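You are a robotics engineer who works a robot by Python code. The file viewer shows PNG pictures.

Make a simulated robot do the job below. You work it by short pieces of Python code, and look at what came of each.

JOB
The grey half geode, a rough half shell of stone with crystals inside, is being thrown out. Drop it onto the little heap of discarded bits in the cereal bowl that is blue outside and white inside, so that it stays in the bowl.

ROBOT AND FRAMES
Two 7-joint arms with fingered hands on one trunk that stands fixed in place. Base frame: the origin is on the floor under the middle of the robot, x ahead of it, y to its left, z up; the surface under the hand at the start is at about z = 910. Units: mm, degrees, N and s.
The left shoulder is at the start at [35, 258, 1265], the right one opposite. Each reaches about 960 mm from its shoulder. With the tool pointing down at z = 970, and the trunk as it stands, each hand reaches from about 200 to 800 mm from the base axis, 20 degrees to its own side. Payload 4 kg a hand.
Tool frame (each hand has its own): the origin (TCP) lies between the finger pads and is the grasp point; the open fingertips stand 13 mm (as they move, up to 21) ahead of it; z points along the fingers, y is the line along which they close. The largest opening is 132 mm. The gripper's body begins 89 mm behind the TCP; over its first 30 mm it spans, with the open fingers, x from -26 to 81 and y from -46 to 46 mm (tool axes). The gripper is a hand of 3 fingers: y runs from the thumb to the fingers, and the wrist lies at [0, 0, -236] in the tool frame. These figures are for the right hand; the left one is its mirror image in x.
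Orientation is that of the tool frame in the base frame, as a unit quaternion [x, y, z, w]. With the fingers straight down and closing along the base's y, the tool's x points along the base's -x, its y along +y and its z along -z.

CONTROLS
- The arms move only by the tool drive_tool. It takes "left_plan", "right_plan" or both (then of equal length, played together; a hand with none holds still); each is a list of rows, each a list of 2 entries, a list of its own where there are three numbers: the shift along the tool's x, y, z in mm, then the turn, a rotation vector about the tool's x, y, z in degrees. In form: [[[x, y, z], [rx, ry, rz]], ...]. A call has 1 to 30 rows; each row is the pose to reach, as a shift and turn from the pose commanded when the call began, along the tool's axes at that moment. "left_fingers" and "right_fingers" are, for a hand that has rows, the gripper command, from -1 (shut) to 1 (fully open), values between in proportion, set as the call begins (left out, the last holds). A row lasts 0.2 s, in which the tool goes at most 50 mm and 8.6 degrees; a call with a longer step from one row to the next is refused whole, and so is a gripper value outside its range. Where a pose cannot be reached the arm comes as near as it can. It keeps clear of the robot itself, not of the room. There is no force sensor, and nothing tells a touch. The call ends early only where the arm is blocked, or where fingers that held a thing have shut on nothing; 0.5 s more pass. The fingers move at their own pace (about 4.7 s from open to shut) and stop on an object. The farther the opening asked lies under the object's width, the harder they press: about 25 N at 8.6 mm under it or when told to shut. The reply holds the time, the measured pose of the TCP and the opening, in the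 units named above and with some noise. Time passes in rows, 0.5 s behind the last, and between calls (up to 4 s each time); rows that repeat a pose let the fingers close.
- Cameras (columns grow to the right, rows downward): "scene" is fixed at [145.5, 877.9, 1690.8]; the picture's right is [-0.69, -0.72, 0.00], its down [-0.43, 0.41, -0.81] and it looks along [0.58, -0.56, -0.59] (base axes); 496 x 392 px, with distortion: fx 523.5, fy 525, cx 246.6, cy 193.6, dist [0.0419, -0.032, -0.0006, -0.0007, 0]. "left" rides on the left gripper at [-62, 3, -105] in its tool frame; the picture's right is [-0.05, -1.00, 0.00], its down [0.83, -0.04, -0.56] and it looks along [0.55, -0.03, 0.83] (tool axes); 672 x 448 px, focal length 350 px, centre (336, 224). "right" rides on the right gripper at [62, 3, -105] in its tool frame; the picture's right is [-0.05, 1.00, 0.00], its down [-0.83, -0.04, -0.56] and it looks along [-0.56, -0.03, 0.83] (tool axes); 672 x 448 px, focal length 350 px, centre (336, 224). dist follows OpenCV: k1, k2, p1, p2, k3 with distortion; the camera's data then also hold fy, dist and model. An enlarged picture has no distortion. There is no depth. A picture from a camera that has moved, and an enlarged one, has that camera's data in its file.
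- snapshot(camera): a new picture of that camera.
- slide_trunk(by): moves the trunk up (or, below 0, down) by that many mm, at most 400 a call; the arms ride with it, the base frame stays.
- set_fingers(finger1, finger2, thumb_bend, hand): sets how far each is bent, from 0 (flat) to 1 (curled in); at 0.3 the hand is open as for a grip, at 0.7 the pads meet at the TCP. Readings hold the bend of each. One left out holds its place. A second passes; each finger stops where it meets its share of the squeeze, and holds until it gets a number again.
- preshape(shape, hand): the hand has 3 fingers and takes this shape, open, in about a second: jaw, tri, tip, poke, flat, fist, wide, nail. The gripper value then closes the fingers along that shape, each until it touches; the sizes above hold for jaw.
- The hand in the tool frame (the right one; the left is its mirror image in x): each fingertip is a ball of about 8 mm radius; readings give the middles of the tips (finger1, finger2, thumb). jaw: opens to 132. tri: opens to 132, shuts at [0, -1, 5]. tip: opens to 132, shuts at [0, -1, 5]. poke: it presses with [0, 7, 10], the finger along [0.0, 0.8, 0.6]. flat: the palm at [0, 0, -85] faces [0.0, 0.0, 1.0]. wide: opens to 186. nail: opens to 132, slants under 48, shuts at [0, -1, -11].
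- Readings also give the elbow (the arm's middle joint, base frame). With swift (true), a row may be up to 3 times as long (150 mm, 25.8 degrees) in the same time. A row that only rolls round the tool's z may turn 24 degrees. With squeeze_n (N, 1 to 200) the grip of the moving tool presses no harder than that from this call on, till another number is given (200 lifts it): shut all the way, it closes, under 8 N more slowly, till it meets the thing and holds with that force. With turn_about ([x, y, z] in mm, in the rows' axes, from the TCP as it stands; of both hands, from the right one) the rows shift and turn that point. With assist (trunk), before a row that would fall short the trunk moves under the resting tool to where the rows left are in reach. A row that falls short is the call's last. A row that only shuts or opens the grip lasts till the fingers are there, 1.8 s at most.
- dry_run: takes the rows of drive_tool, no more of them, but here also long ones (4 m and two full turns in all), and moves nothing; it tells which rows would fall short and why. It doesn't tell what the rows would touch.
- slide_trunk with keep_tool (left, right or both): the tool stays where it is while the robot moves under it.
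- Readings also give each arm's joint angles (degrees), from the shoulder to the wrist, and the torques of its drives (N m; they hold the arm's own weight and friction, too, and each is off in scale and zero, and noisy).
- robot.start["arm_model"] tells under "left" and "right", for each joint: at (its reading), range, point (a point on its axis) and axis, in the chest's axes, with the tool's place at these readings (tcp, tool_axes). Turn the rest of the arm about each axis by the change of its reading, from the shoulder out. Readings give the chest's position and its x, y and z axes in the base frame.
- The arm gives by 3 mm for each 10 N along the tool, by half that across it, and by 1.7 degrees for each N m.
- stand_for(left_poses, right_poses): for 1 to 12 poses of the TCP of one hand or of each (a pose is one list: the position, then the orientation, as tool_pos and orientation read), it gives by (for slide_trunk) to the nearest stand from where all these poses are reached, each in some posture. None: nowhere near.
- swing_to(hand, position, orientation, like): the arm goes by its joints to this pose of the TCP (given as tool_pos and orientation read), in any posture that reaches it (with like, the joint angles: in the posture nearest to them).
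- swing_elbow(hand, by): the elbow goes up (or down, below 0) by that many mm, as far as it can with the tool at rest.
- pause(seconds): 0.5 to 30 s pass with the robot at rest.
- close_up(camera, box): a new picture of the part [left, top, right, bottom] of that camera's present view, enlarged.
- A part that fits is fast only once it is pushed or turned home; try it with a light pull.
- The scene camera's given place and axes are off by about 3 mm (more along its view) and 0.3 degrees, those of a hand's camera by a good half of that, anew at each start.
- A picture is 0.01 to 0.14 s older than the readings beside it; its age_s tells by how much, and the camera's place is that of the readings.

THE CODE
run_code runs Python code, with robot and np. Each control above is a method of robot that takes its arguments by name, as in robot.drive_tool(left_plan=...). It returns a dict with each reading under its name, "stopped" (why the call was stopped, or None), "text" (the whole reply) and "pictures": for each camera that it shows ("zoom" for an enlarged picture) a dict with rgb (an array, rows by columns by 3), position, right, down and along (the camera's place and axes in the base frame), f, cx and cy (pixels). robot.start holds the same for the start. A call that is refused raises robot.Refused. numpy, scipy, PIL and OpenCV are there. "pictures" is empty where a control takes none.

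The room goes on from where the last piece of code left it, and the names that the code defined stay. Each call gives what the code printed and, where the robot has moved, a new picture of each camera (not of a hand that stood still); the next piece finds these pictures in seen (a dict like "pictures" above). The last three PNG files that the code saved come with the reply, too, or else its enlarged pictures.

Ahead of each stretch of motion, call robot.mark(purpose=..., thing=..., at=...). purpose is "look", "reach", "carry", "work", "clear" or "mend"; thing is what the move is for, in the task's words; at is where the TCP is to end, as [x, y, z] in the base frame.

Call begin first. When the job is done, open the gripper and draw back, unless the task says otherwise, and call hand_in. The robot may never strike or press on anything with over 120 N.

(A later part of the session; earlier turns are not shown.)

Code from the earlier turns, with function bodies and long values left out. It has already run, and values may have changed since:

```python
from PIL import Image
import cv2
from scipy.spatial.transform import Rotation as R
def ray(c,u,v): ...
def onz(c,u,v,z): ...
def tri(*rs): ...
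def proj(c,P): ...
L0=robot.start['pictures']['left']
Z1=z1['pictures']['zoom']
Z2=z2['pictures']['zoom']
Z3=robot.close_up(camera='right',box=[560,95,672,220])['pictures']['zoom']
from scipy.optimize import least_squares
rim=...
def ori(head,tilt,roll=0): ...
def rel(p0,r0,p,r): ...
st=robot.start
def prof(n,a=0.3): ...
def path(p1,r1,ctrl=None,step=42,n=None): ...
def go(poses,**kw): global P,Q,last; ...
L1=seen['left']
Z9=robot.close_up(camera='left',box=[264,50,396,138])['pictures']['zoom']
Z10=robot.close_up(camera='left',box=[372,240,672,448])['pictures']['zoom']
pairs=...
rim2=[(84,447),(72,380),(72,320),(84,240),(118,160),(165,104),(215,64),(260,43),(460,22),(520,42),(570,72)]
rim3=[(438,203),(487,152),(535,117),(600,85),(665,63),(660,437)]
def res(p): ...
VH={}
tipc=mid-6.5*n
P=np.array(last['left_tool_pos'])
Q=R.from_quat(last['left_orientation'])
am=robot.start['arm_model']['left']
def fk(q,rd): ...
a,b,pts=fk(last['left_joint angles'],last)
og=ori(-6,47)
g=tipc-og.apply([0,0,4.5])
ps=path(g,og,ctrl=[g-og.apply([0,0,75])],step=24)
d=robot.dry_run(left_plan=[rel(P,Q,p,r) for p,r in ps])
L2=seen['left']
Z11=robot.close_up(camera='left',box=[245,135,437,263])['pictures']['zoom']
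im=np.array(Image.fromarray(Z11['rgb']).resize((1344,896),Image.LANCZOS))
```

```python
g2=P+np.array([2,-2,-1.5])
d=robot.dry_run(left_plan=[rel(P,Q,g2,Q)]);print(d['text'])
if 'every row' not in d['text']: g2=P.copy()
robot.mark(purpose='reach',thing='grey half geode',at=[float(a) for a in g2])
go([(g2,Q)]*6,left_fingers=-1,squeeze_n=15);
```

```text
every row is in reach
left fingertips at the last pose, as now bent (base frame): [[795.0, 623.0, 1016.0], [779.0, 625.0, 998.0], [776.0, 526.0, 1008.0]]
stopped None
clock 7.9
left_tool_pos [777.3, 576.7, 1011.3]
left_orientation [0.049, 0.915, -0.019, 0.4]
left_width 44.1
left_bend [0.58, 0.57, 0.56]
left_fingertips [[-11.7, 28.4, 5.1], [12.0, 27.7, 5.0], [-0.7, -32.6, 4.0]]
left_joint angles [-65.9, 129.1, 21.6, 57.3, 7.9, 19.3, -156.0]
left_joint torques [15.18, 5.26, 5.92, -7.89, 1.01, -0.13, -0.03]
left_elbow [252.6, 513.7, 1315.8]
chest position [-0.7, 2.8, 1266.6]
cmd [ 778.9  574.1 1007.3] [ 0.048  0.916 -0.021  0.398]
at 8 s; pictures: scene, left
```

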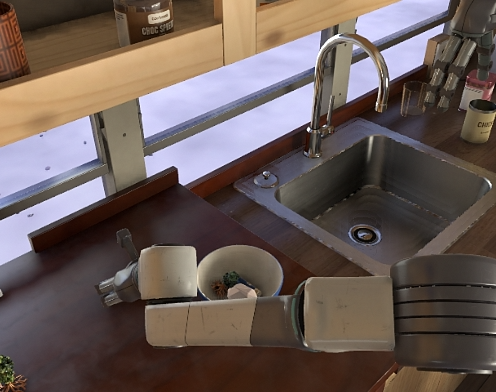

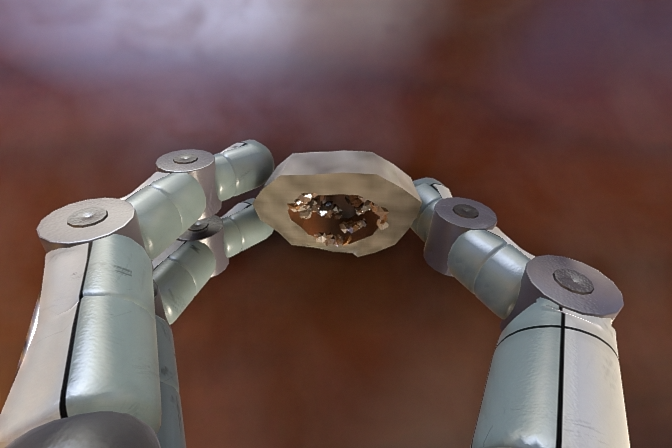

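```python
Z12=robot.close_up(camera='left',box=[200,115,470,295])['pictures']['zoom']
Image.fromarray(Z12['rgb']).save('a0.png')
print('stone',tri(ray(Z2,258,255),ray(Z10,300,295),ray(Z3,550,205)))
print('battery end',tri(ray(Z2,322,240),ray(Z3,475,170)))
for z in (990,1000,1010): print(onz(Z2,245,187,z),onz(Z2,322,240,z))
def res(p):
    return [np.linalg.norm(onz(c_,u,v,p[2])[:2]-p[:2])-p[3] for c_,rr in ((Z2,rim),(Z3,rim3)) for u,v in rr]
s=least_squares(res,[607,455,1063,74]);print(s.x,np.round(s.fun,1))
Image.fromarray(Z2['rgb'][120:320,110:360]).resize((1000,800),Image.LANCZOS).save('a1.png')
Image.fromarray(Z3['rgb'][100:370,420:672]).resize((1008,1080),Image.LANCZOS).save('a2.png')
```

```text
stone (array([ 608.93027338,  451.83064462, 1010.53188015]), [6.7, 4.4, 4.8])
battery end (array([ 593.94914816,  425.26050183, 1009.40879776]), [4.0, 4.0])
[648.45611969 415.62867889 990.        ] [601.88708962 413.09755808 990.        ]
[ 641.27923442  422.22501624 1000.        ] [ 595.37471676  419.73001302 1000.        ]
[ 634.10234915  428.82135358 1010.        ] [ 588.86234391  426.36246795 1010.        ]
[ 609.99465592  452.67576986 1060.1450623    73.93139356] [-0.6 -0.9 -0.9 -0.7 -0.4 -0.3 -0.  -0.3 -1.2 -0.3  1.2  2.4  2.2  1.5
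  0.5 -0.  -0.1 -0.3 -0.5 -0.4  3.3  1.9 -0.2 -3.6 -6.2  3.7]
at 8 s; pictures: a0.png, a1.png, a2.png
```

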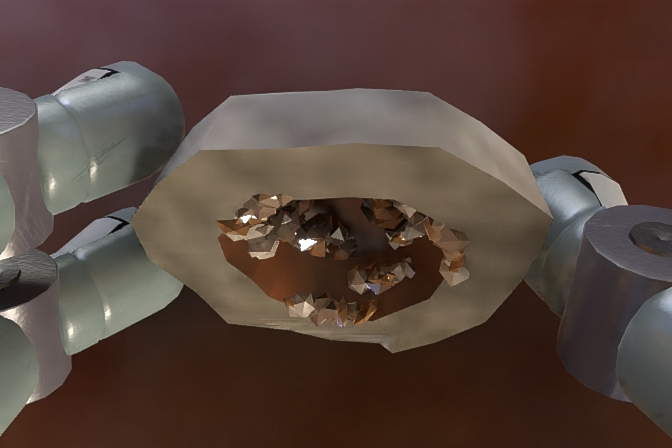

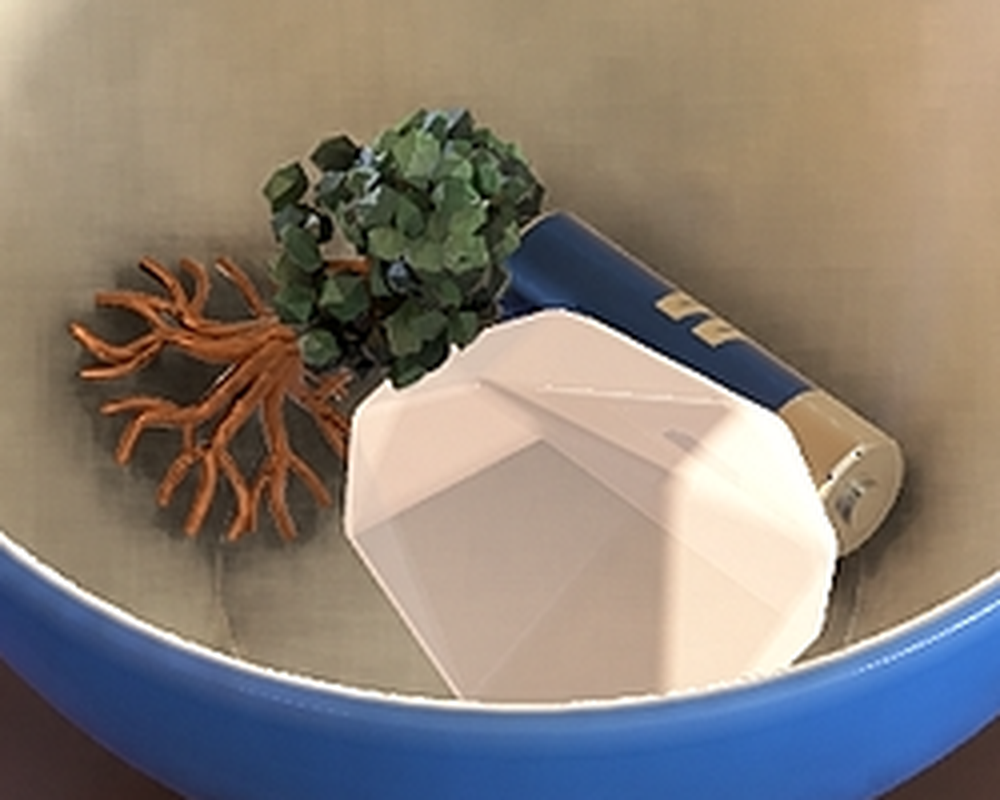

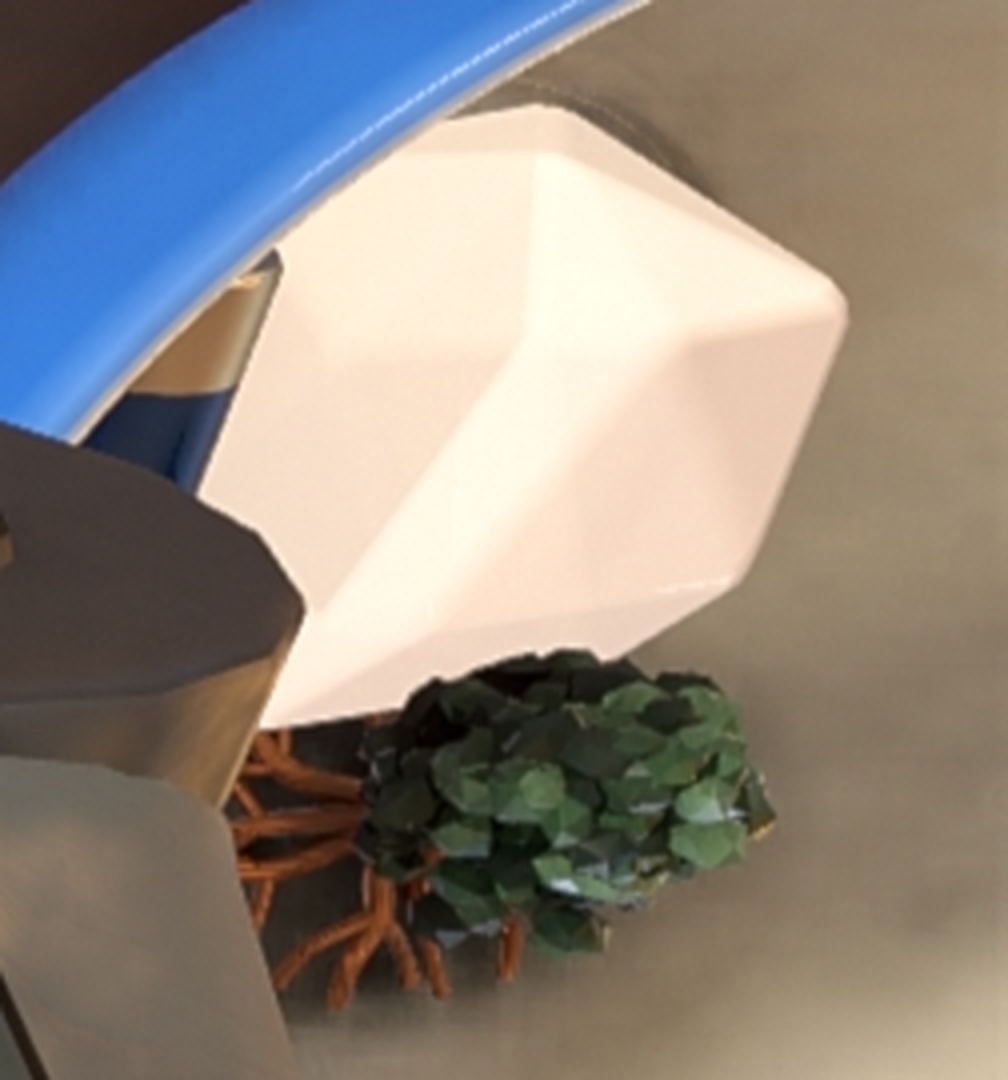

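```python
P=np.array(last['left_tool_pos']);Q=R.from_quat(last['left_orientation'])
ob=ori(-6,12);tb=np.array([610,450,1108.])
ps=path(tb,ob,ctrl=[[768,577,1110],[650,475,1165]],step=28)
print(np.array([p for p,r in ps]).round())
d=robot.dry_run(left_plan=[rel(P,Q,p,r) for p,r in ps]+[rel(P,Q,tb-[0,0,50],ob)]);print(d['text'])
assert 'every row' in d['text']
robot.mark(purpose='carry',thing='grey half geode',at=[float(a) for a in tb])
go(ps);
```

```text
[[ 777.  577. 1014.]
 [ 776.  576. 1023.]
 [ 772.  574. 1037.]
 [ 765.  570. 1055.]
 [ 753.  561. 1076.]
 [ 738.  549. 1094.]
 [ 721.  535. 1108.]
 [ 702.  521. 1119.]
 [ 683.  505. 1127.]
 [ 663.  489. 1131.]
 [ 643.  473. 1129.]
 [ 627.  462. 1124.]
 [ 617.  455. 1116.]
 [ 612.  451. 1110.]
 [ 610.  450. 1108.]]
every row is in reach
left fingertips at the last pose, as now bent (base frame): [[627.0, 476.0, 1055.0], [604.0, 479.0, 1050.0], [609.0, 416.0, 1053.0]]
stopped None
clock 11.4
left_tool_pos [611.7, 448.3, 1105.7]
left_orientation [0.05, 0.993, -0.007, 0.105]
left_width 0.0
left_bend [0.72, 0.71, 0.7]
left_fingertips [[-11.5, 3.5, 5.3], [11.4, 5.9, 4.7], [-0.3, -3.5, 3.5]]
left_joint angles [-30.9, 134.5, 11.2, 79.5, -45.1, 58.0, -96.2]
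left_joint torques [13.63, 9.03, 6.89, -7.85, 1.39, -0.04, -0.05]
left_elbow [200.6, 497.8, 1444.9]
chest position [-0.9, 2.2, 1266.3]
cmd [ 610.  450. 1108.] [ 0.052  0.993 -0.005  0.104]
at 11 s; pictures: scene, left
```

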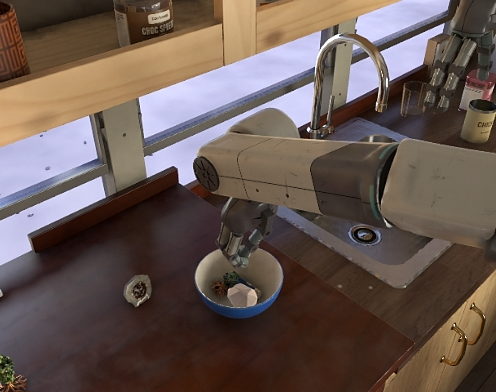

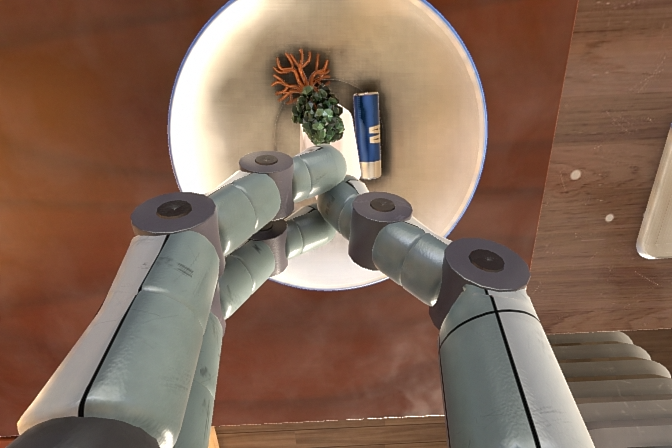

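```python
L3=seen['left']
Z13=robot.close_up(camera='scene',box=[103,263,173,318])['pictures']['zoom']
Image.fromarray(Z13['rgb']).resize((1488,1164),Image.LANCZOS).save('a0.png')
Z14=robot.close_up(camera='left',box=[210,35,450,195])['pictures']['zoom']
Image.fromarray(Z14['rgb']).save('a1.png')
print(last['text'])
rim4=[(167,130),(172,90),(190,47),(232,0),(428,0),(460,37),(480,82),(487,130),(482,180),(461,228),(385,281),(330,291),(280,283),(178,190)]
def res(p):
    return [np.linalg.norm(onz(c_,u,v,p[2])[:2]-p[:2])-p[3] for c_,rr in ((Z2,rim),(Z10,rim2),(L3,rim4)) for u,v in rr]
s=least_squares(res,[607,455,1063,74]);print(s.x,np.round(s.fun,1))
print('crown',tri(ray(Z2,211,180),ray(Z10,325,228),ray(L3,319,115)))
```

```text
clock: 11.4
left_tool_pos: [611.7, 448.3, 1105.7]
left_orientation: [0.05, 0.993, -0.007, 0.105]
left_width: 0.0
left_shape: jaw
left_bend: [0.72, 0.71, 0.7]
left_fingertips: [[-11.5, 3.5, 5.3], [11.4, 5.9, 4.7], [-0.3, -3.5, 3.5]]
left_joint angles: [-30.9, 134.5, 11.2, 79.5, -45.1, 58.0, -96.2]
left_joint torques: [13.63, 9.03, 6.89, -7.85, 1.39, -0.04, -0.05]
left_elbow: [200.6, 497.8, 1444.9]
right_tool_pos: [483.2, 83.3, 1323.5]
right_orientation: [0.0, 1.0, -0.002, -0.001]
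right_width: 131.8
right_shape: jaw
right_bend: [0.3, 0.3, 0.3]
right_fingertips: [[12.6, 74.2, 5.3], [-12.1, 74.2, 5.3], [0.0, -75.4, 3.9]]
right_joint angles: [114.6, 2.1, -67.9, 78.3, 107.1, -115.2, -5.9]
right_joint torques: [12.59, 1.81, 13.57, -0.97, -0.88, 0.33, 0.31]
right_elbow: [352.3, -240.2, 1394.7]
left joints allow a turn about the tool's z of: [80.0, -280.0]
trunk travel left (down, up): [-294.0, 168.0]
chest position: [-0.9, 2.2, 1266.3]
chest axes: [[0.997, -0.0001, -0.0774], [0.0, 1.0, -0.0019], [0.0774, 0.0019, 0.997]]
[ 616.41836724  448.29571325 1051.78398903   75.8549734 ] [-2.7 -2.8 -2.4 -1.7 -1.1 -0.6  0.  -0.  -0.9 -0.1  1.3  2.2  1.6  0.5
 -0.8 -1.6 -1.9 -2.4 -2.8 -2.6  0.6  0.6  0.5  1.3  1.9  1.4  1.2  0.4
  0.9  1.1  0.8  2.2  2.1  1.8  1.5  1.4  0.3 -0.7 -1.2 -0.2  1.3 -1.2
 -1.  -0.6  2.3]
crown (array([ 634.78345678,  452.38172424, 1027.85707715]), [3.8, 2.4, 1.6])
at 11 s; pictures: a0.png, a1.png
```

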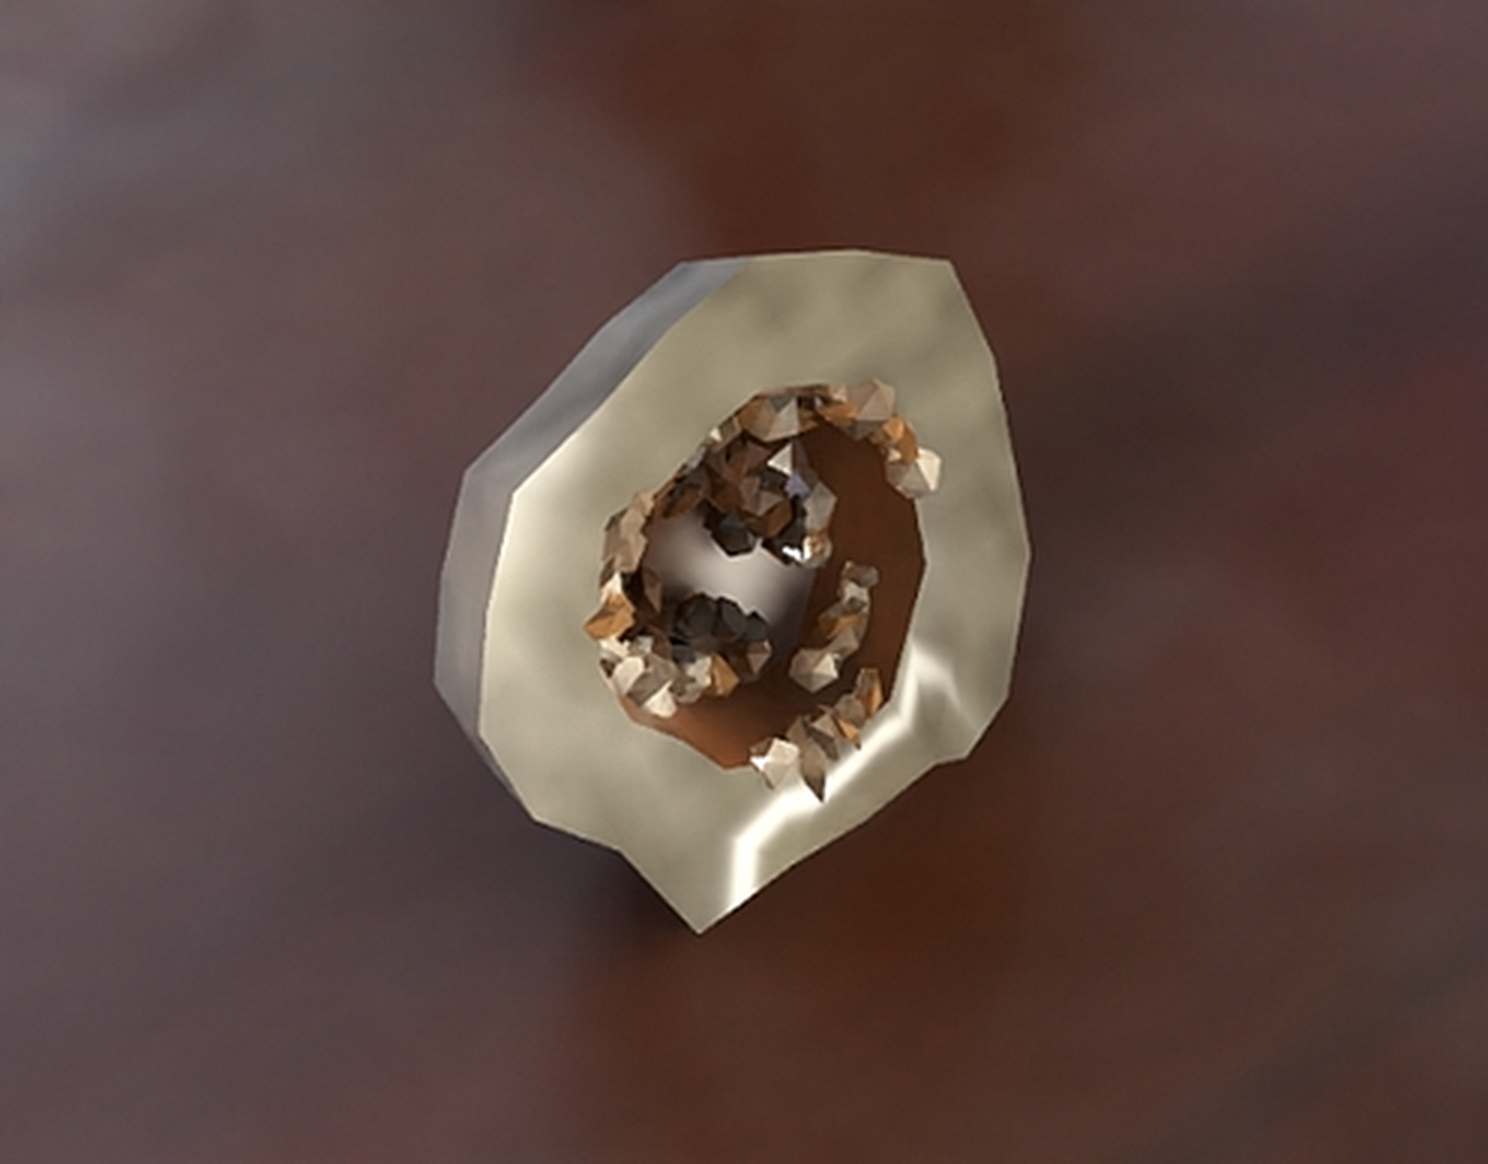

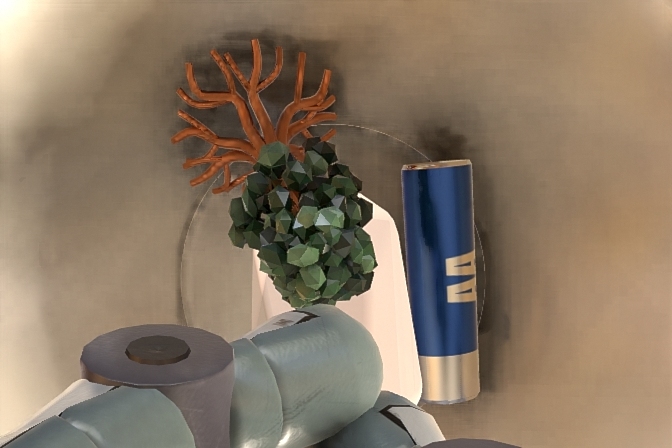

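```python
o9=dict(a=(484,76),ab=(752,110),b=(893,146),bc=(1001,243),c=(1093,346),ka=(392,138),AB=(705,208),BC=(995,357),KA=(290,242),**{k:v[0] for k,v in pairs.items() if k.isupper()})
o1=dict(a=(480,441),b=(742,283),ka=(440,540),k=(418,640),ab=(648,328),BC=(900,302),**{k:v[1] for k,v in pairs.items() if k.isupper()})
o11=dict(a=(376,88),ab=(730,70),b=(918,81),bc=(1062,165),c=(1180,260),ka=(272,173),A=(291,233),AB=(712,216),B=(953,231),BC=(1120,323),C=(1256,428),KA=(168,330),K=(93,430),J=(146,546),I=(266,628),H=(356,724),G=(808,810),F=(930,782),E=(1067,723),D=(1210,553))
o13=dict(a=(465,470),ka=(441,575),k=(435,685),ab=(600,328),b=(683,262),A=(513,495),KA=(488,612),K=(478,735),J=(535,820),I=(620,850),H=(699,934),G=(967,757),F=(1008,695),E=(1030,553),D=(993,357),C=(950,261),BC=(857,249),B=(750,258),AB=(670,326))
o12=dict(a=(231,95),b=(429,92),c=(527,156),A=(200,150),B=(441,148),C=(553,217),K=(132,221),J=(152,262),H=(228,323),G=(393,352),E=(486,321),D=(537,260))
names=sorted(set(o9)|set(o1)|set(o11)|set(o13));c0=np.array([775,576,1004.])
def mv(X,m): return R.from_rotvec(m[3:6],degrees=True).apply(X-c0)+c0+m[:3]
def res(p):
    X=dict(zip(names,p[:3*len(names)].reshape(-1,3)));e=p[3*len(names):]
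    ds=e[:3];m=np.array([e[3],e[4],0,0,0,e[5]]);r=[]
    for k,u in o9.items(): r+=list(proj(Z9,X[k])*2-u)
    for k,u in o11.items(): r+=list(proj(Z11,X[k])*2-u)
    for k,u in o1.items(): r+=list(proj(Z1,X[k]+ds)*3-u)
    for k,u in o13.items(): r+=list(proj(Z13,mv(X[k],m)+ds)*3-u)
    return np.r_[r,ds*0.5]
p0=np.r_[np.concatenate([VH.get(k,c0) for k in names]),0,0,0,-25,0,15]
s=least_squares(res,p0);X=dict(zip(names,s.x[:3*len(names)].reshape(-1,3)));e=s.x[3*len(names):];print(e,np.std(s.fun))
Fp=np.array([X[k] for k in names if k.isupper()]);cc=Fp.mean(0);nn=np.linalg.svd(Fp-cc)[2][2];nn*=np.sign(nn[0])
ly=np.cross([0,0,1],nn);ly/=np.linalg.norm(ly);lz=np.cross(nn,ly);B=np.array([nn,ly,lz]);print(cc,B.round(3))
for k in names: print(k,(B@(X[k]-cc)).round(1),X[k].round(1))
s2=least_squares(lambda m:np.concatenate([proj(Z12,mv(X[k],m))-u for k,u in o12.items()]),np.zeros(6));print('at closing',s2.x.round(1),np.std(s2.fun))
Pg=np.array([777.3,576.7,1011.3]);Qg=R.from_quat([0.049,0.915,-0.019,0.4])
for t in [[-11.7,28.4,5.1],[12.0,27.7,5.0],[-0.7,-32.6,4.0]]:
    w=Pg+Qg.apply(t);w=R.from_rotvec(s2.x[3:],degrees=True).inv().apply(w-c0-s2.x[:3])+c0;print((B@(w-cc)).round(1))
for t in (-15,0,10,20,25):
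  for roll in (90,-90):
    print(t,roll,robot.stand_for(left_poses=[[755,570,1002]+list(map(float,ori(8,t,roll).as_quat()))])['text'])
```

```text
[ 12.25765232 -10.0439789  -16.44106633 -28.16773722  -5.13731661
  16.33899637] 3.6569165620651503
[ 774.48110263  576.74321563 1006.21344768] [[ 0.939 -0.158 -0.307]
 [ 0.166  0.986 -0.   ]
 [ 0.303 -0.051  0.952]]
A [ 0.2 18.3 20. ] [ 783.7  593.7 1025.2]
AB [ 0.1 -0.4 24.2] [ 781.8  575.1 1029.2]
B [  0.4 -10.6  24.6] [ 780.6  565.  1029.5]
BC [  0.  -19.2  19.8] [ 777.3  556.8 1025.1]
C [ -0.  -27.3  13.2] [ 773.9  549.2 1018.8]
D [ -0.3 -27.8   2.8] [ 770.4  549.3 1009. ]
E [ -0.3 -24.4 -15.9] [765.4 553.6 991.2]
F [  1.1 -18.2 -27.3] [764.3 560.  979.9]
G [ -1.3 -11.  -28.1] [763.  567.6 979.9]
H [  1.1  17.2 -27.3] [770.1 594.9 979.9]
I [ -0.3  21.7 -14.5] [773.4 598.9 992.5]
J [-0.4 27.7 -6.9] [776.6 604.5 999.8]
K [-0.  29.3  3. ] [ 780.2  605.5 1009.1]
KA [-0.3 24.6 12.4] [ 782.   600.4 1018.1]
a [11.5 16.1 17.7] [ 793.3  589.9 1019.5]
ab [12.1 -0.6 20.8] [ 792.   573.1 1022.3]
b [11.7 -9.5 21.7] [ 790.4  564.4 1023.3]
bc [ 12.1 -17.3  16.7] [ 788.   556.9 1018.4]
c [ 11.2 -24.4  11.7] [ 784.5  550.3 1013.9]
k [11.  26.   2.6] [ 789.9  600.5 1005.3]
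ka [11.6 21.6 10.6] [ 792.2  595.7 1012.7]
at closing [-0.   0.9  1.3  0.1 -0.3  0.7] 0.80583058319994
[ 9.9 28.5 12.5]
[-0.2 27.  -8.9]
[  7.1 -32.9   3.8]
-15 90 by: None
-15 -90 by: None
0 90 by: None
0 -90 by: None
10 90 by: None
10 -90 by: None
20 90 by: -200.0
20 -90 by: -200.0
25 90 by: -200.0
25 -90 by: -200.0
at 11 s; pictures: scene
```

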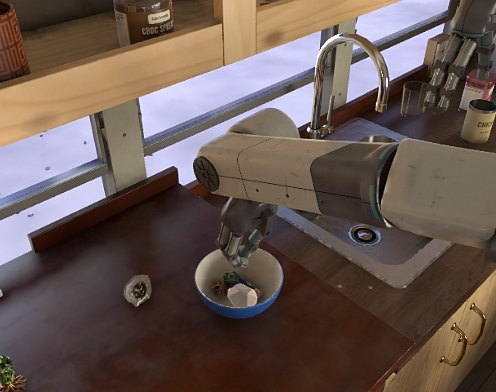

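```python
im=np.array(Image.fromarray(Z12['rgb']).resize((2016,1344),Image.LANCZOS))
Image.fromarray(im[300:1100,100:900]).save('a1.png')
for k in names:
    u=(proj(Z12,mv(X[k],s2.x))*3).astype(int);cv2.circle(im,tuple(map(int,u)),4,(0,255,0),-1);cv2.putText(im,k+' %.0f'%((mv(X[k],s2.x)-Z12['position'])@Z12['along']),(int(u[0])+6,int(u[1])),0,0.8,(0,255,0),2)
for t in [[-11.7,28.4,5.1],[12.0,27.7,5.0],[-0.7,-32.6,4.0]]:
    w=Pg+Qg.apply(t);dd=(w-Z12['position'])@Z12['along'];u=proj(Z12,w)*3
    cv2.circle(im,tuple(map(int,u)),int(8*Z12['f']*3/dd),(255,255,0),2);print(dd,w)
Image.fromarray(im).save('a0.png')
print({a:b for a,b in Z12.items() if a!='rgb'});print({a:b for a,b in Z11.items() if a!='rgb'})
print(Qg.inv().apply(Z12['position']-Pg))
```

```text
118.48182242335159 [ 791.90186612  603.69455413 1016.54781412]
131.57233695056047 [775.75334889 604.77078002 999.21988496]
125.35544130617703 [ 777.27441917  543.93207122 1008.95219488]
{'position': array([ 743.2,  583.8, 1127.9]), 'right': array([-0.0681, -0.9972,  0.0326]), 'down': array([-0.9709,  0.0588, -0.232 ]), 'along': array([ 0.2294, -0.0476, -0.9722]), 'f': 872.1, 'cx': 338.5, 'cy': 271.3, 'age_s': 0.042}
{'position': array([ 740.1,  585. , 1130. ]), 'right': array([-0.0693, -0.997 ,  0.0338]), 'down': array([-0.9712,  0.0597, -0.2306]), 'along': array([ 0.2279, -0.0487, -0.9725]), 'f': 1226.4, 'cx': 318.5, 'cy': 311.5, 'age_s': 0.039}
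[ -62.01656992    4.00121032 -104.62655195]
at 11 s; pictures: a1.png
```

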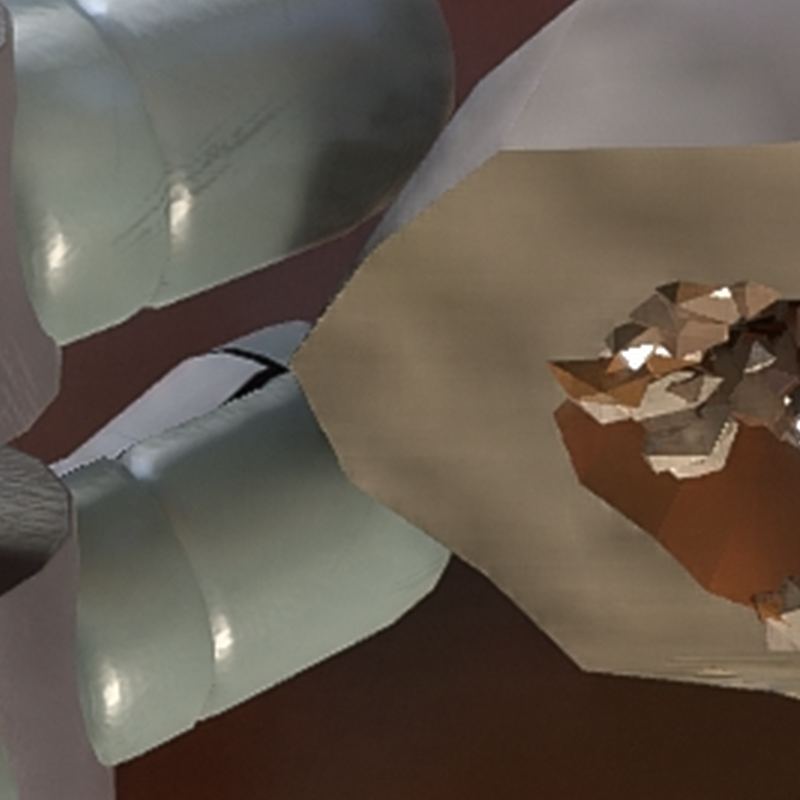

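View /workdir/runs/start0/a0.png

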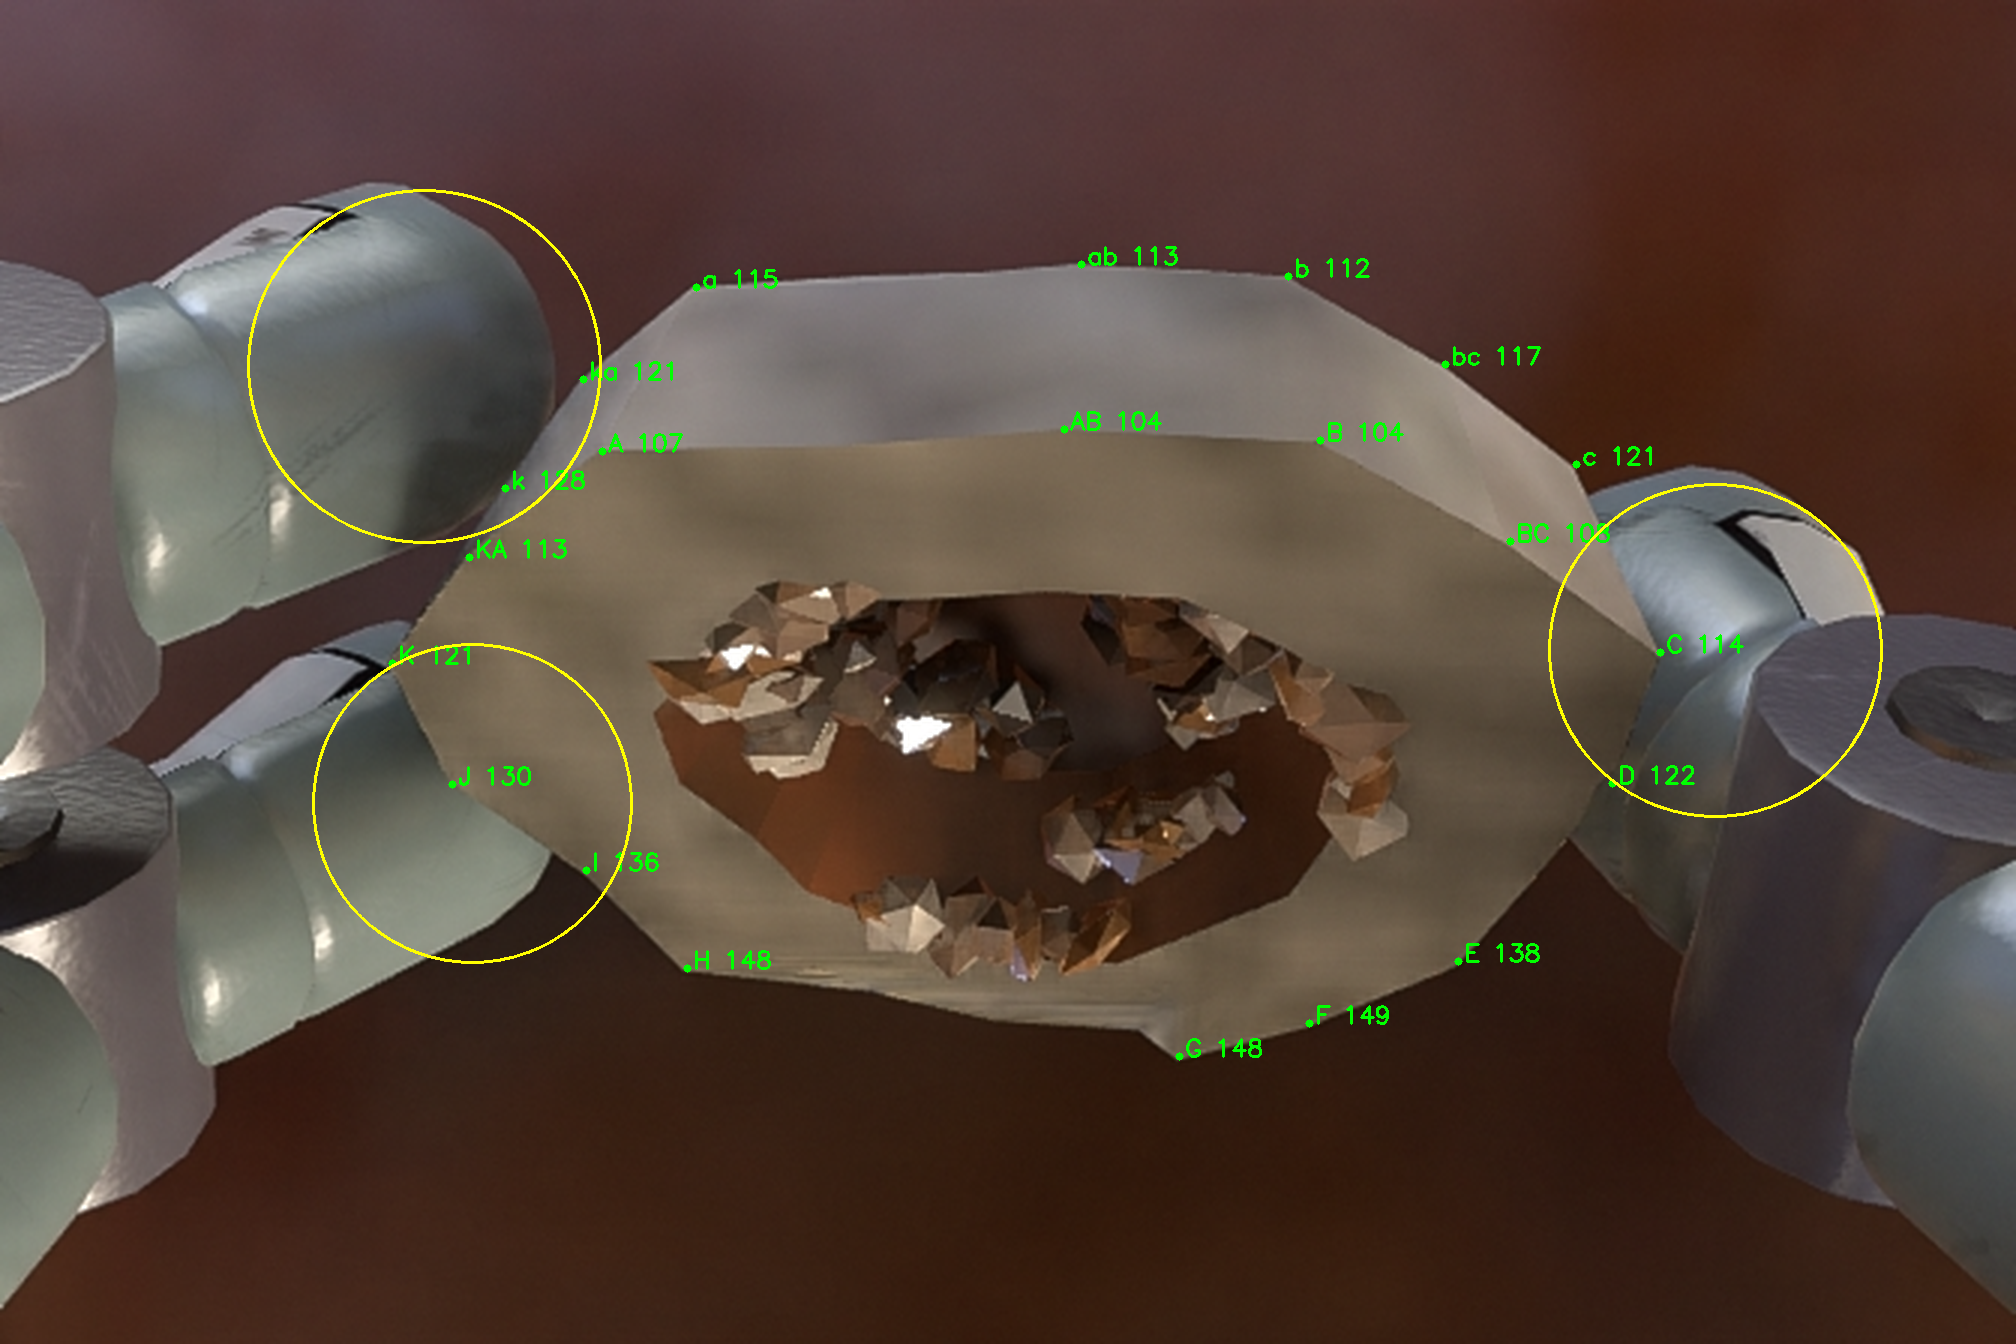

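```python
rds=[(L0,st['left_tool_pos'],st['left_orientation'],st['left_fingertips']),
(L1,[694.0,566.6,1104.8],[-0.04,0.945,0.013,0.323],[[-12.6,55.9,4.7],[11.6,56.1,5.9],[1.0,-56.9,3.5]]),
(L2,[774.4,578.8,1012.5],[0.049,0.915,-0.019,0.399],[[-11.8,48.2,5.5],[12.0,48.7,5.3],[0.2,-49.3,4.2]]),
(L3,last['left_tool_pos'],last['left_orientation'],last['left_fingertips'])]
def sil(c,w,r=8):
    d=w-c['position'];D=np.linalg.norm(d);d/=D;a=np.cross(d,[0,1,0]);a/=np.linalg.norm(a);b=np.cross(d,a);t=np.linspace(0,2*np.pi,60)[:,None]
    return proj(c,w+r*(a*np.cos(t)+b*np.sin(t)))
def sheet(off):
    rows=[]
    for c,p,q,tips in rds:
        q=R.from_quat(q);row=[]
        for t in tips:
            w=np.array(p)+q.apply(t)+off[0]*c['right']+off[1]*c['down']+off[2]*c['along'];u=proj(c,w).round().astype(int)
            crop=cv2.resize(c['rgb'][u[1]-36:u[1]+36,u[0]-48:u[0]+48],None,fx=4,fy=4,interpolation=cv2.INTER_CUBIC)
            pts=((sil(c,w)-(u-[48,36])+0.5)*4).astype(np.int32);cv2.polylines(crop,[pts],True,(255,255,0),1);row.append(crop)
        rows.append(np.hstack(row))
    return np.vstack(rows)
for c,p,q,tips in rds: print(R.from_quat(q).inv().apply(c['position']-p).round(1),R.from_quat(q).inv().apply(c['along']).round(3))
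Image.fromarray(sheet([0,0,0])).save('b0.png')
```

```text
[ -60.3    4.4 -104.9] [ 0.554 -0.028  0.832]
[ -62.2    1.6 -107.2] [ 0.553 -0.03   0.833]
[ -62.4    3.1 -105.4] [ 0.555 -0.029  0.832]
[ -61.     2.6 -105.1] [ 0.554 -0.031  0.832]
at 11 s; pictures: b0.png
```

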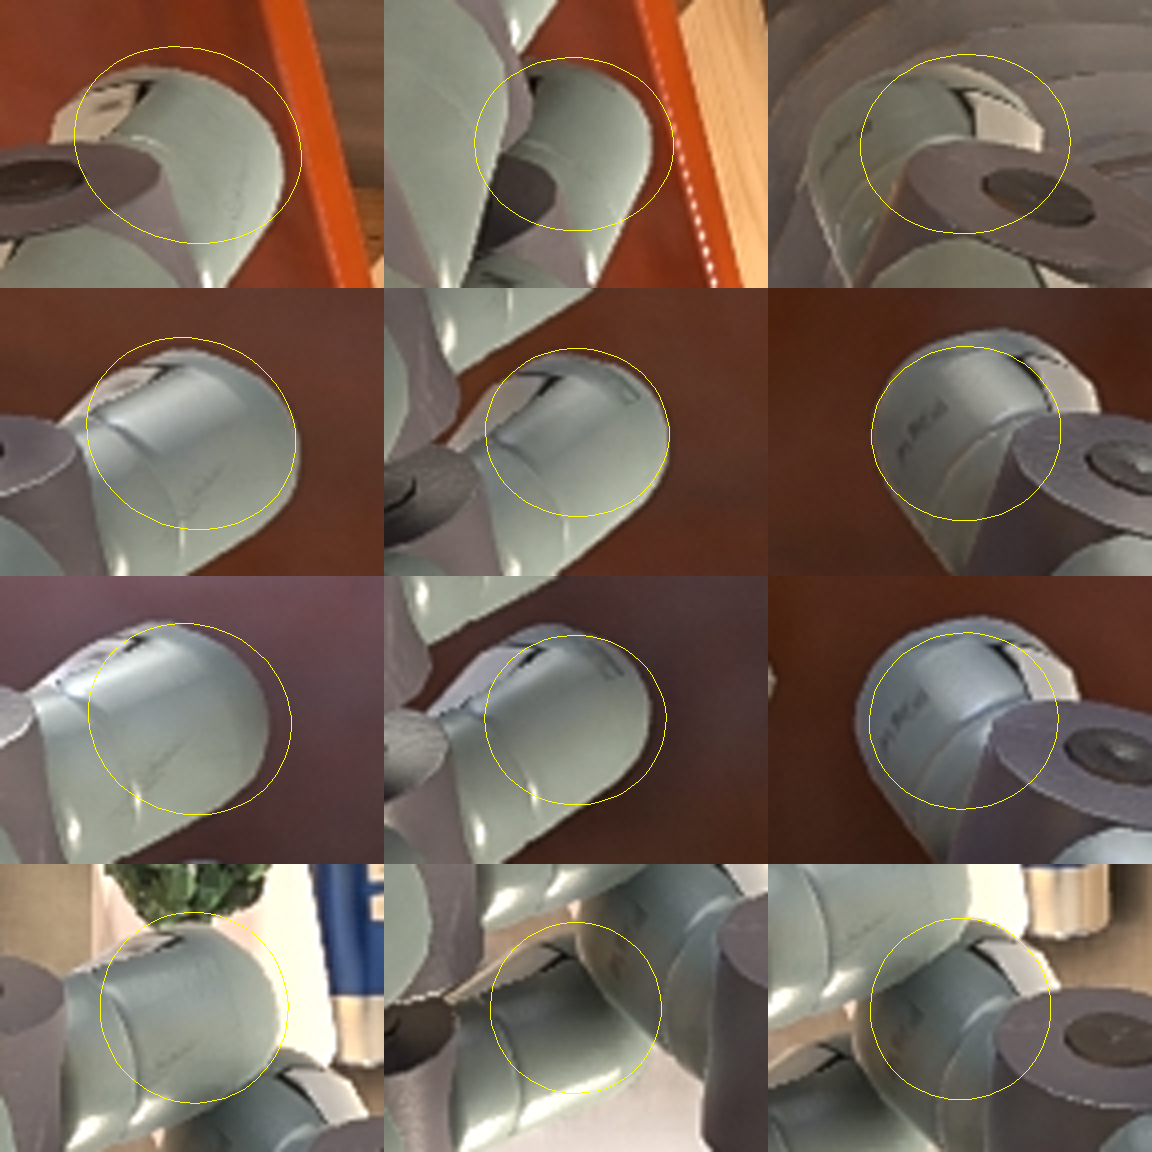

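```python
SC=0.969
M={k:SC*(B@(X[k]-cc)) for k in names}   # geode model: depth, left, up
camT=np.array([-61.6,3.1,-105.4]);camA=np.array([Qg.inv().apply(Z12[k]) for k in ('right','down','along')])
camT=camT+1.3*camA[0]-2*camA[2]
def pnp(c,obs,sc):
    def f(p):
        r=R.from_rotvec(p[3:])*R.from_matrix(Qg.inv().as_matrix()@B.T);o=[]
        for k,u in obs.items():
            q=camA@(r.apply(M[k])+p[:3]-camT);o+=[(c['cx']+c['f']*q[0]/q[2])*sc-u[0],(c['cy']+c['f']*q[1]/q[2])*sc-u[1]]
        return o
    s=least_squares(f,np.zeros(6));print('pnp rms',np.std(s.fun))
    return s.x[:3],R.from_rotvec(s.x[3:])*R.from_matrix(Qg.inv().as_matrix()@B.T)
t_,r_=pnp(Z12,o12,1)
for t in [[-11.7,28.4,5.1],[12.0,27.7,5.0],[-0.7,-32.6,4.0]]: print('failed grip tip',r_.inv().apply(t-t_).round(1))
gc=Pg+Qg.apply(t_);gr=Qg*r_;print(gc)
gc2=gc+SC*np.array([e[3],e[4],0]);gr2=R.from_euler('z',e[5],degrees=True)*gr;print(gc2,gr2.as_matrix().round(2))
og=ori(6,48);g=gc2+gr2.apply([3.8,-1.5,1.0])-og.apply([0,0,4.5]);print('g',g)
for t in [[-12,31,5.1],[12.0,31,5.0],[0,-33,4.0]]: print('new tip',gr2.inv().apply(g+og.apply(t)-gc2).round(1))
P=np.array(last['left_tool_pos']);Q=R.from_quat(last['left_orientation'])
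ps=path(g,og,ctrl=[[665,525,1135],g+[-18,2,100]],n=19)
tt=np.linspace(0,2*np.pi,200);ring=np.c_[616+77*np.cos(tt),449+77*np.sin(tt),np.full(200,1058.)]
hand=[(np.array([26,y,z]),0) for y in (-46,-20,0,46) for z in (-89,-104,-119,-138)]+[(np.array([0,y,z]),12) for y,z in ((-49,4),(-62,-15),(-65,-45),(-45,-85))]+[(np.array([0,0,z]),45) for z in (-170,-200,-236)]
def clr(p,r): return min(np.min(np.linalg.norm(ring-(p+r.apply(h)),axis=1))-rad for h,rad in hand)
for p,r in ps: print(p.round(),round(clr(p,r)))
d=robot.dry_run(left_plan=[rel(P,Q,p,r) for p,r in ps]);print(d['text'])
```

```text
pnp rms 0.8058305827341775
failed grip tip [13.8 30.6  7.5]
failed grip tip [  3.6  29.1 -13.9]
failed grip tip [ 11.  -30.7  -1.2]
[ 771.99951735  575.8197093  1013.47725881]
[ 744.70497998  570.8416495  1013.47725881] [[ 0.95 -0.13  0.3 ]
 [ 0.13  0.99  0.04]
 [-0.3   0.    0.95]]
g [ 745.4660785   569.51827598 1016.29166538]
new tip [10.1 29.3 11.8]
new tip [  0.1  29.7 -10. ]
new tip [  2.5 -34.5   1. ]
[ 613.  450. 1106.] 41
[ 615.  453. 1108.] 44
[ 620.  460. 1110.] 49
[ 626.  468. 1112.] 57
[ 635.  479. 1115.] 62
[ 646.  492. 1117.] 61
[ 658.  506. 1118.] 54
[ 671.  519. 1117.] 46
[ 684.  531. 1113.] 39
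[ 696.  542. 1107.] 36
[ 708.  552. 1097.] 36
[ 719.  559. 1085.] 37
[ 728.  564. 1070.] 35
[ 735.  567. 1054.] 30
[ 740.  569. 1041.] 25
[ 743.  569. 1030.] 17
[ 744.  570. 1022.] 9
[ 745.  570. 1018.] 7
[ 745.  570. 1016.] 7
every row is in reach
left fingertips at the last pose, as now bent (base frame): [[757.0, 575.0, 1024.0], [740.0, 576.0, 1006.0], [748.0, 567.0, 1016.0]]
at 11 s; pictures: scene
```

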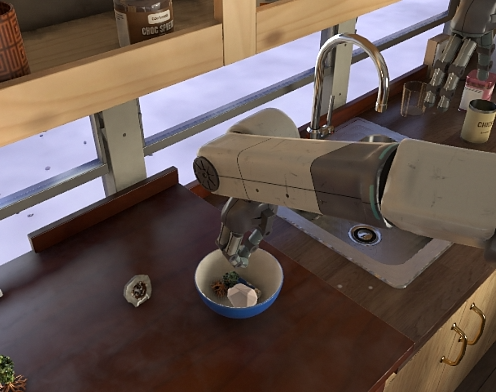

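```python
og=ori(6.5,47.5);g=gc2+gr2.apply([3.3,-0.5,1.5])-og.apply([0,0,4.5])
ps=path(g,og,ctrl=[[665,525,1135],g+[-18,2,100]],n=18)
robot.mark(purpose='mend',thing='grey half geode',at=[float(a) for a in g])
go(ps,left_fingers=0.15);
Z15=robot.close_up(camera='left',box=[200,105,470,285])['pictures']['zoom']
Image.fromarray(Z15['rgb']).resize((1344,896),Image.LANCZOS).save('a0.png')
```

```text
stopped None
clock 15.6
left_tool_pos [745.0, 571.2, 1018.6]
left_orientation [-0.049, 0.915, 0.022, 0.4]
left_width 75.3
left_bend [0.47, 0.47, 0.48]
left_fingertips [[-12.5, 45.8, 5.2], [12.1, 46.3, 5.2], [0.8, -47.3, 4.0]]
left_joint angles [-56.7, 124.9, 21.7, 65.6, -41.8, 13.5, -103.0]
left_joint torques [14.88, 7.41, 6.97, -6.71, 1.15, -0.51, 0.03]
left_elbow [229.0, 533.0, 1338.1]
chest position [-0.8, 2.7, 1266.3]
cmd [ 745.   570.4 1017. ] [-0.052  0.914  0.023  0.402]
at 16 s; pictures: scene, left, a0.png
```

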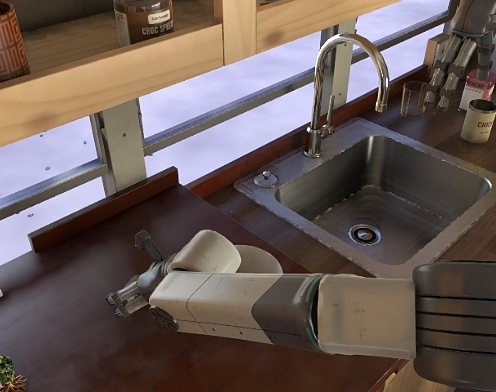

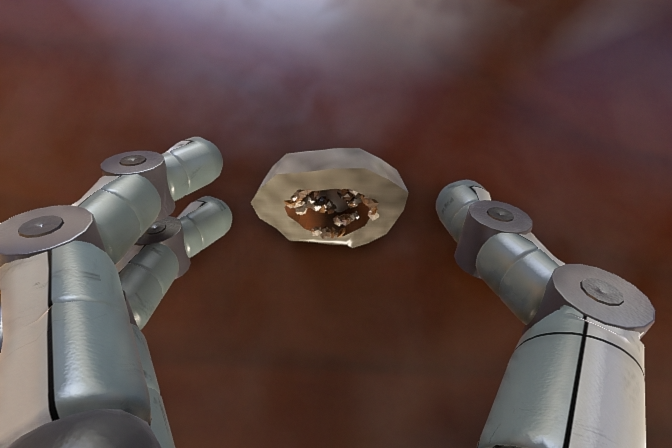

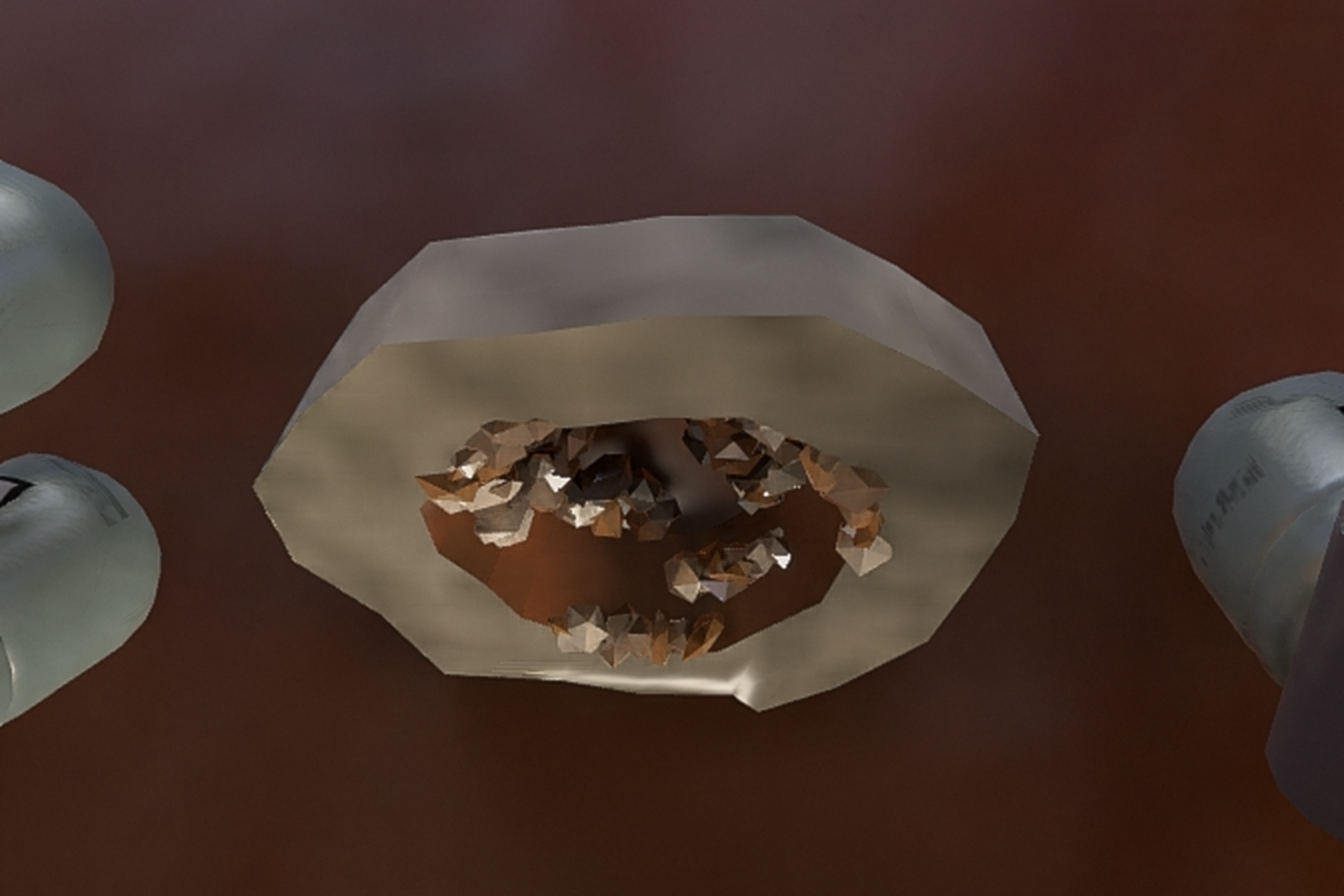

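```python
o15=dict(a=(430,243),ab=(663,216),b=(797,216),bc=(895,266),c=(981,323),ka=(361,306),A=(378,347),AB=(661,318),B=(821,316),BC=(937,371),C=(1038,435),KA=(300,416),K=(254,487),J=(295,562),I=(380,613),H=(445,673),G=(758,712),F=(836,687),E=(929,641),D=(1015,520))
t_,r_=pnp(Z15,o15,2);print(t_,r_.as_matrix().round(2))
for t in [[-12,31,5.1],[12.0,31,5.0],[0,-33,4.0]]: print('tip',r_.inv().apply(t-t_).round(1))
```

```text
pnp rms 1.2503026887910482
[4.88106601 0.88786453 3.27117383] [[-0.42  0.01 -0.91]
 [ 0.01  1.    0.  ]
 [ 0.91 -0.01 -0.42]]
tip [ 9.1 30.  14.6]
tip [-1.2 30.1 -7.1]
tip [  2.4 -33.9   4. ]
at 16 s; pictures: none, as the robot has not moved
```

```python
g2=P+Q.apply(r_.apply([0.5,0,-2.5]))
robot.mark(purpose='mend',thing='grey half geode',at=[float(a) for a in g2])
go([(g2,Q)]*9,left_fingers=-1,squeeze_n=10);
Z16=robot.close_up(camera='left',box=[200,105,470,285])['pictures']['zoom']
Image.fromarray(Z16['rgb']).resize((1344,896),Image.LANCZOS).save('a0.png')
```

```text
stopped None
clock 17.9
left_tool_pos [745.4, 569.6, 1016.9]
left_orientation [-0.049, 0.915, 0.022, 0.4]
left_width 43.6
left_bend [0.59, 0.56, 0.57]
left_fingertips [[-12.5, 26.5, 5.2], [11.8, 30.9, 4.9], [0.3, -28.6, 3.9]]
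left_joint angles [-56.9, 124.9, 21.7, 65.7, -41.8, 13.2, -103.0]
left_joint torques [15.43, 7.26, 6.95, -6.32, 1.19, -0.74, 0.03]
left_elbow [225.8, 530.8, 1341.0]
chest position [-0.6, 2.9, 1266.3]
cmd [ 744.8  570.4 1014.4] [-0.052  0.914  0.023  0.402]
at 18 s; pictures: scene, left, a0.png
```

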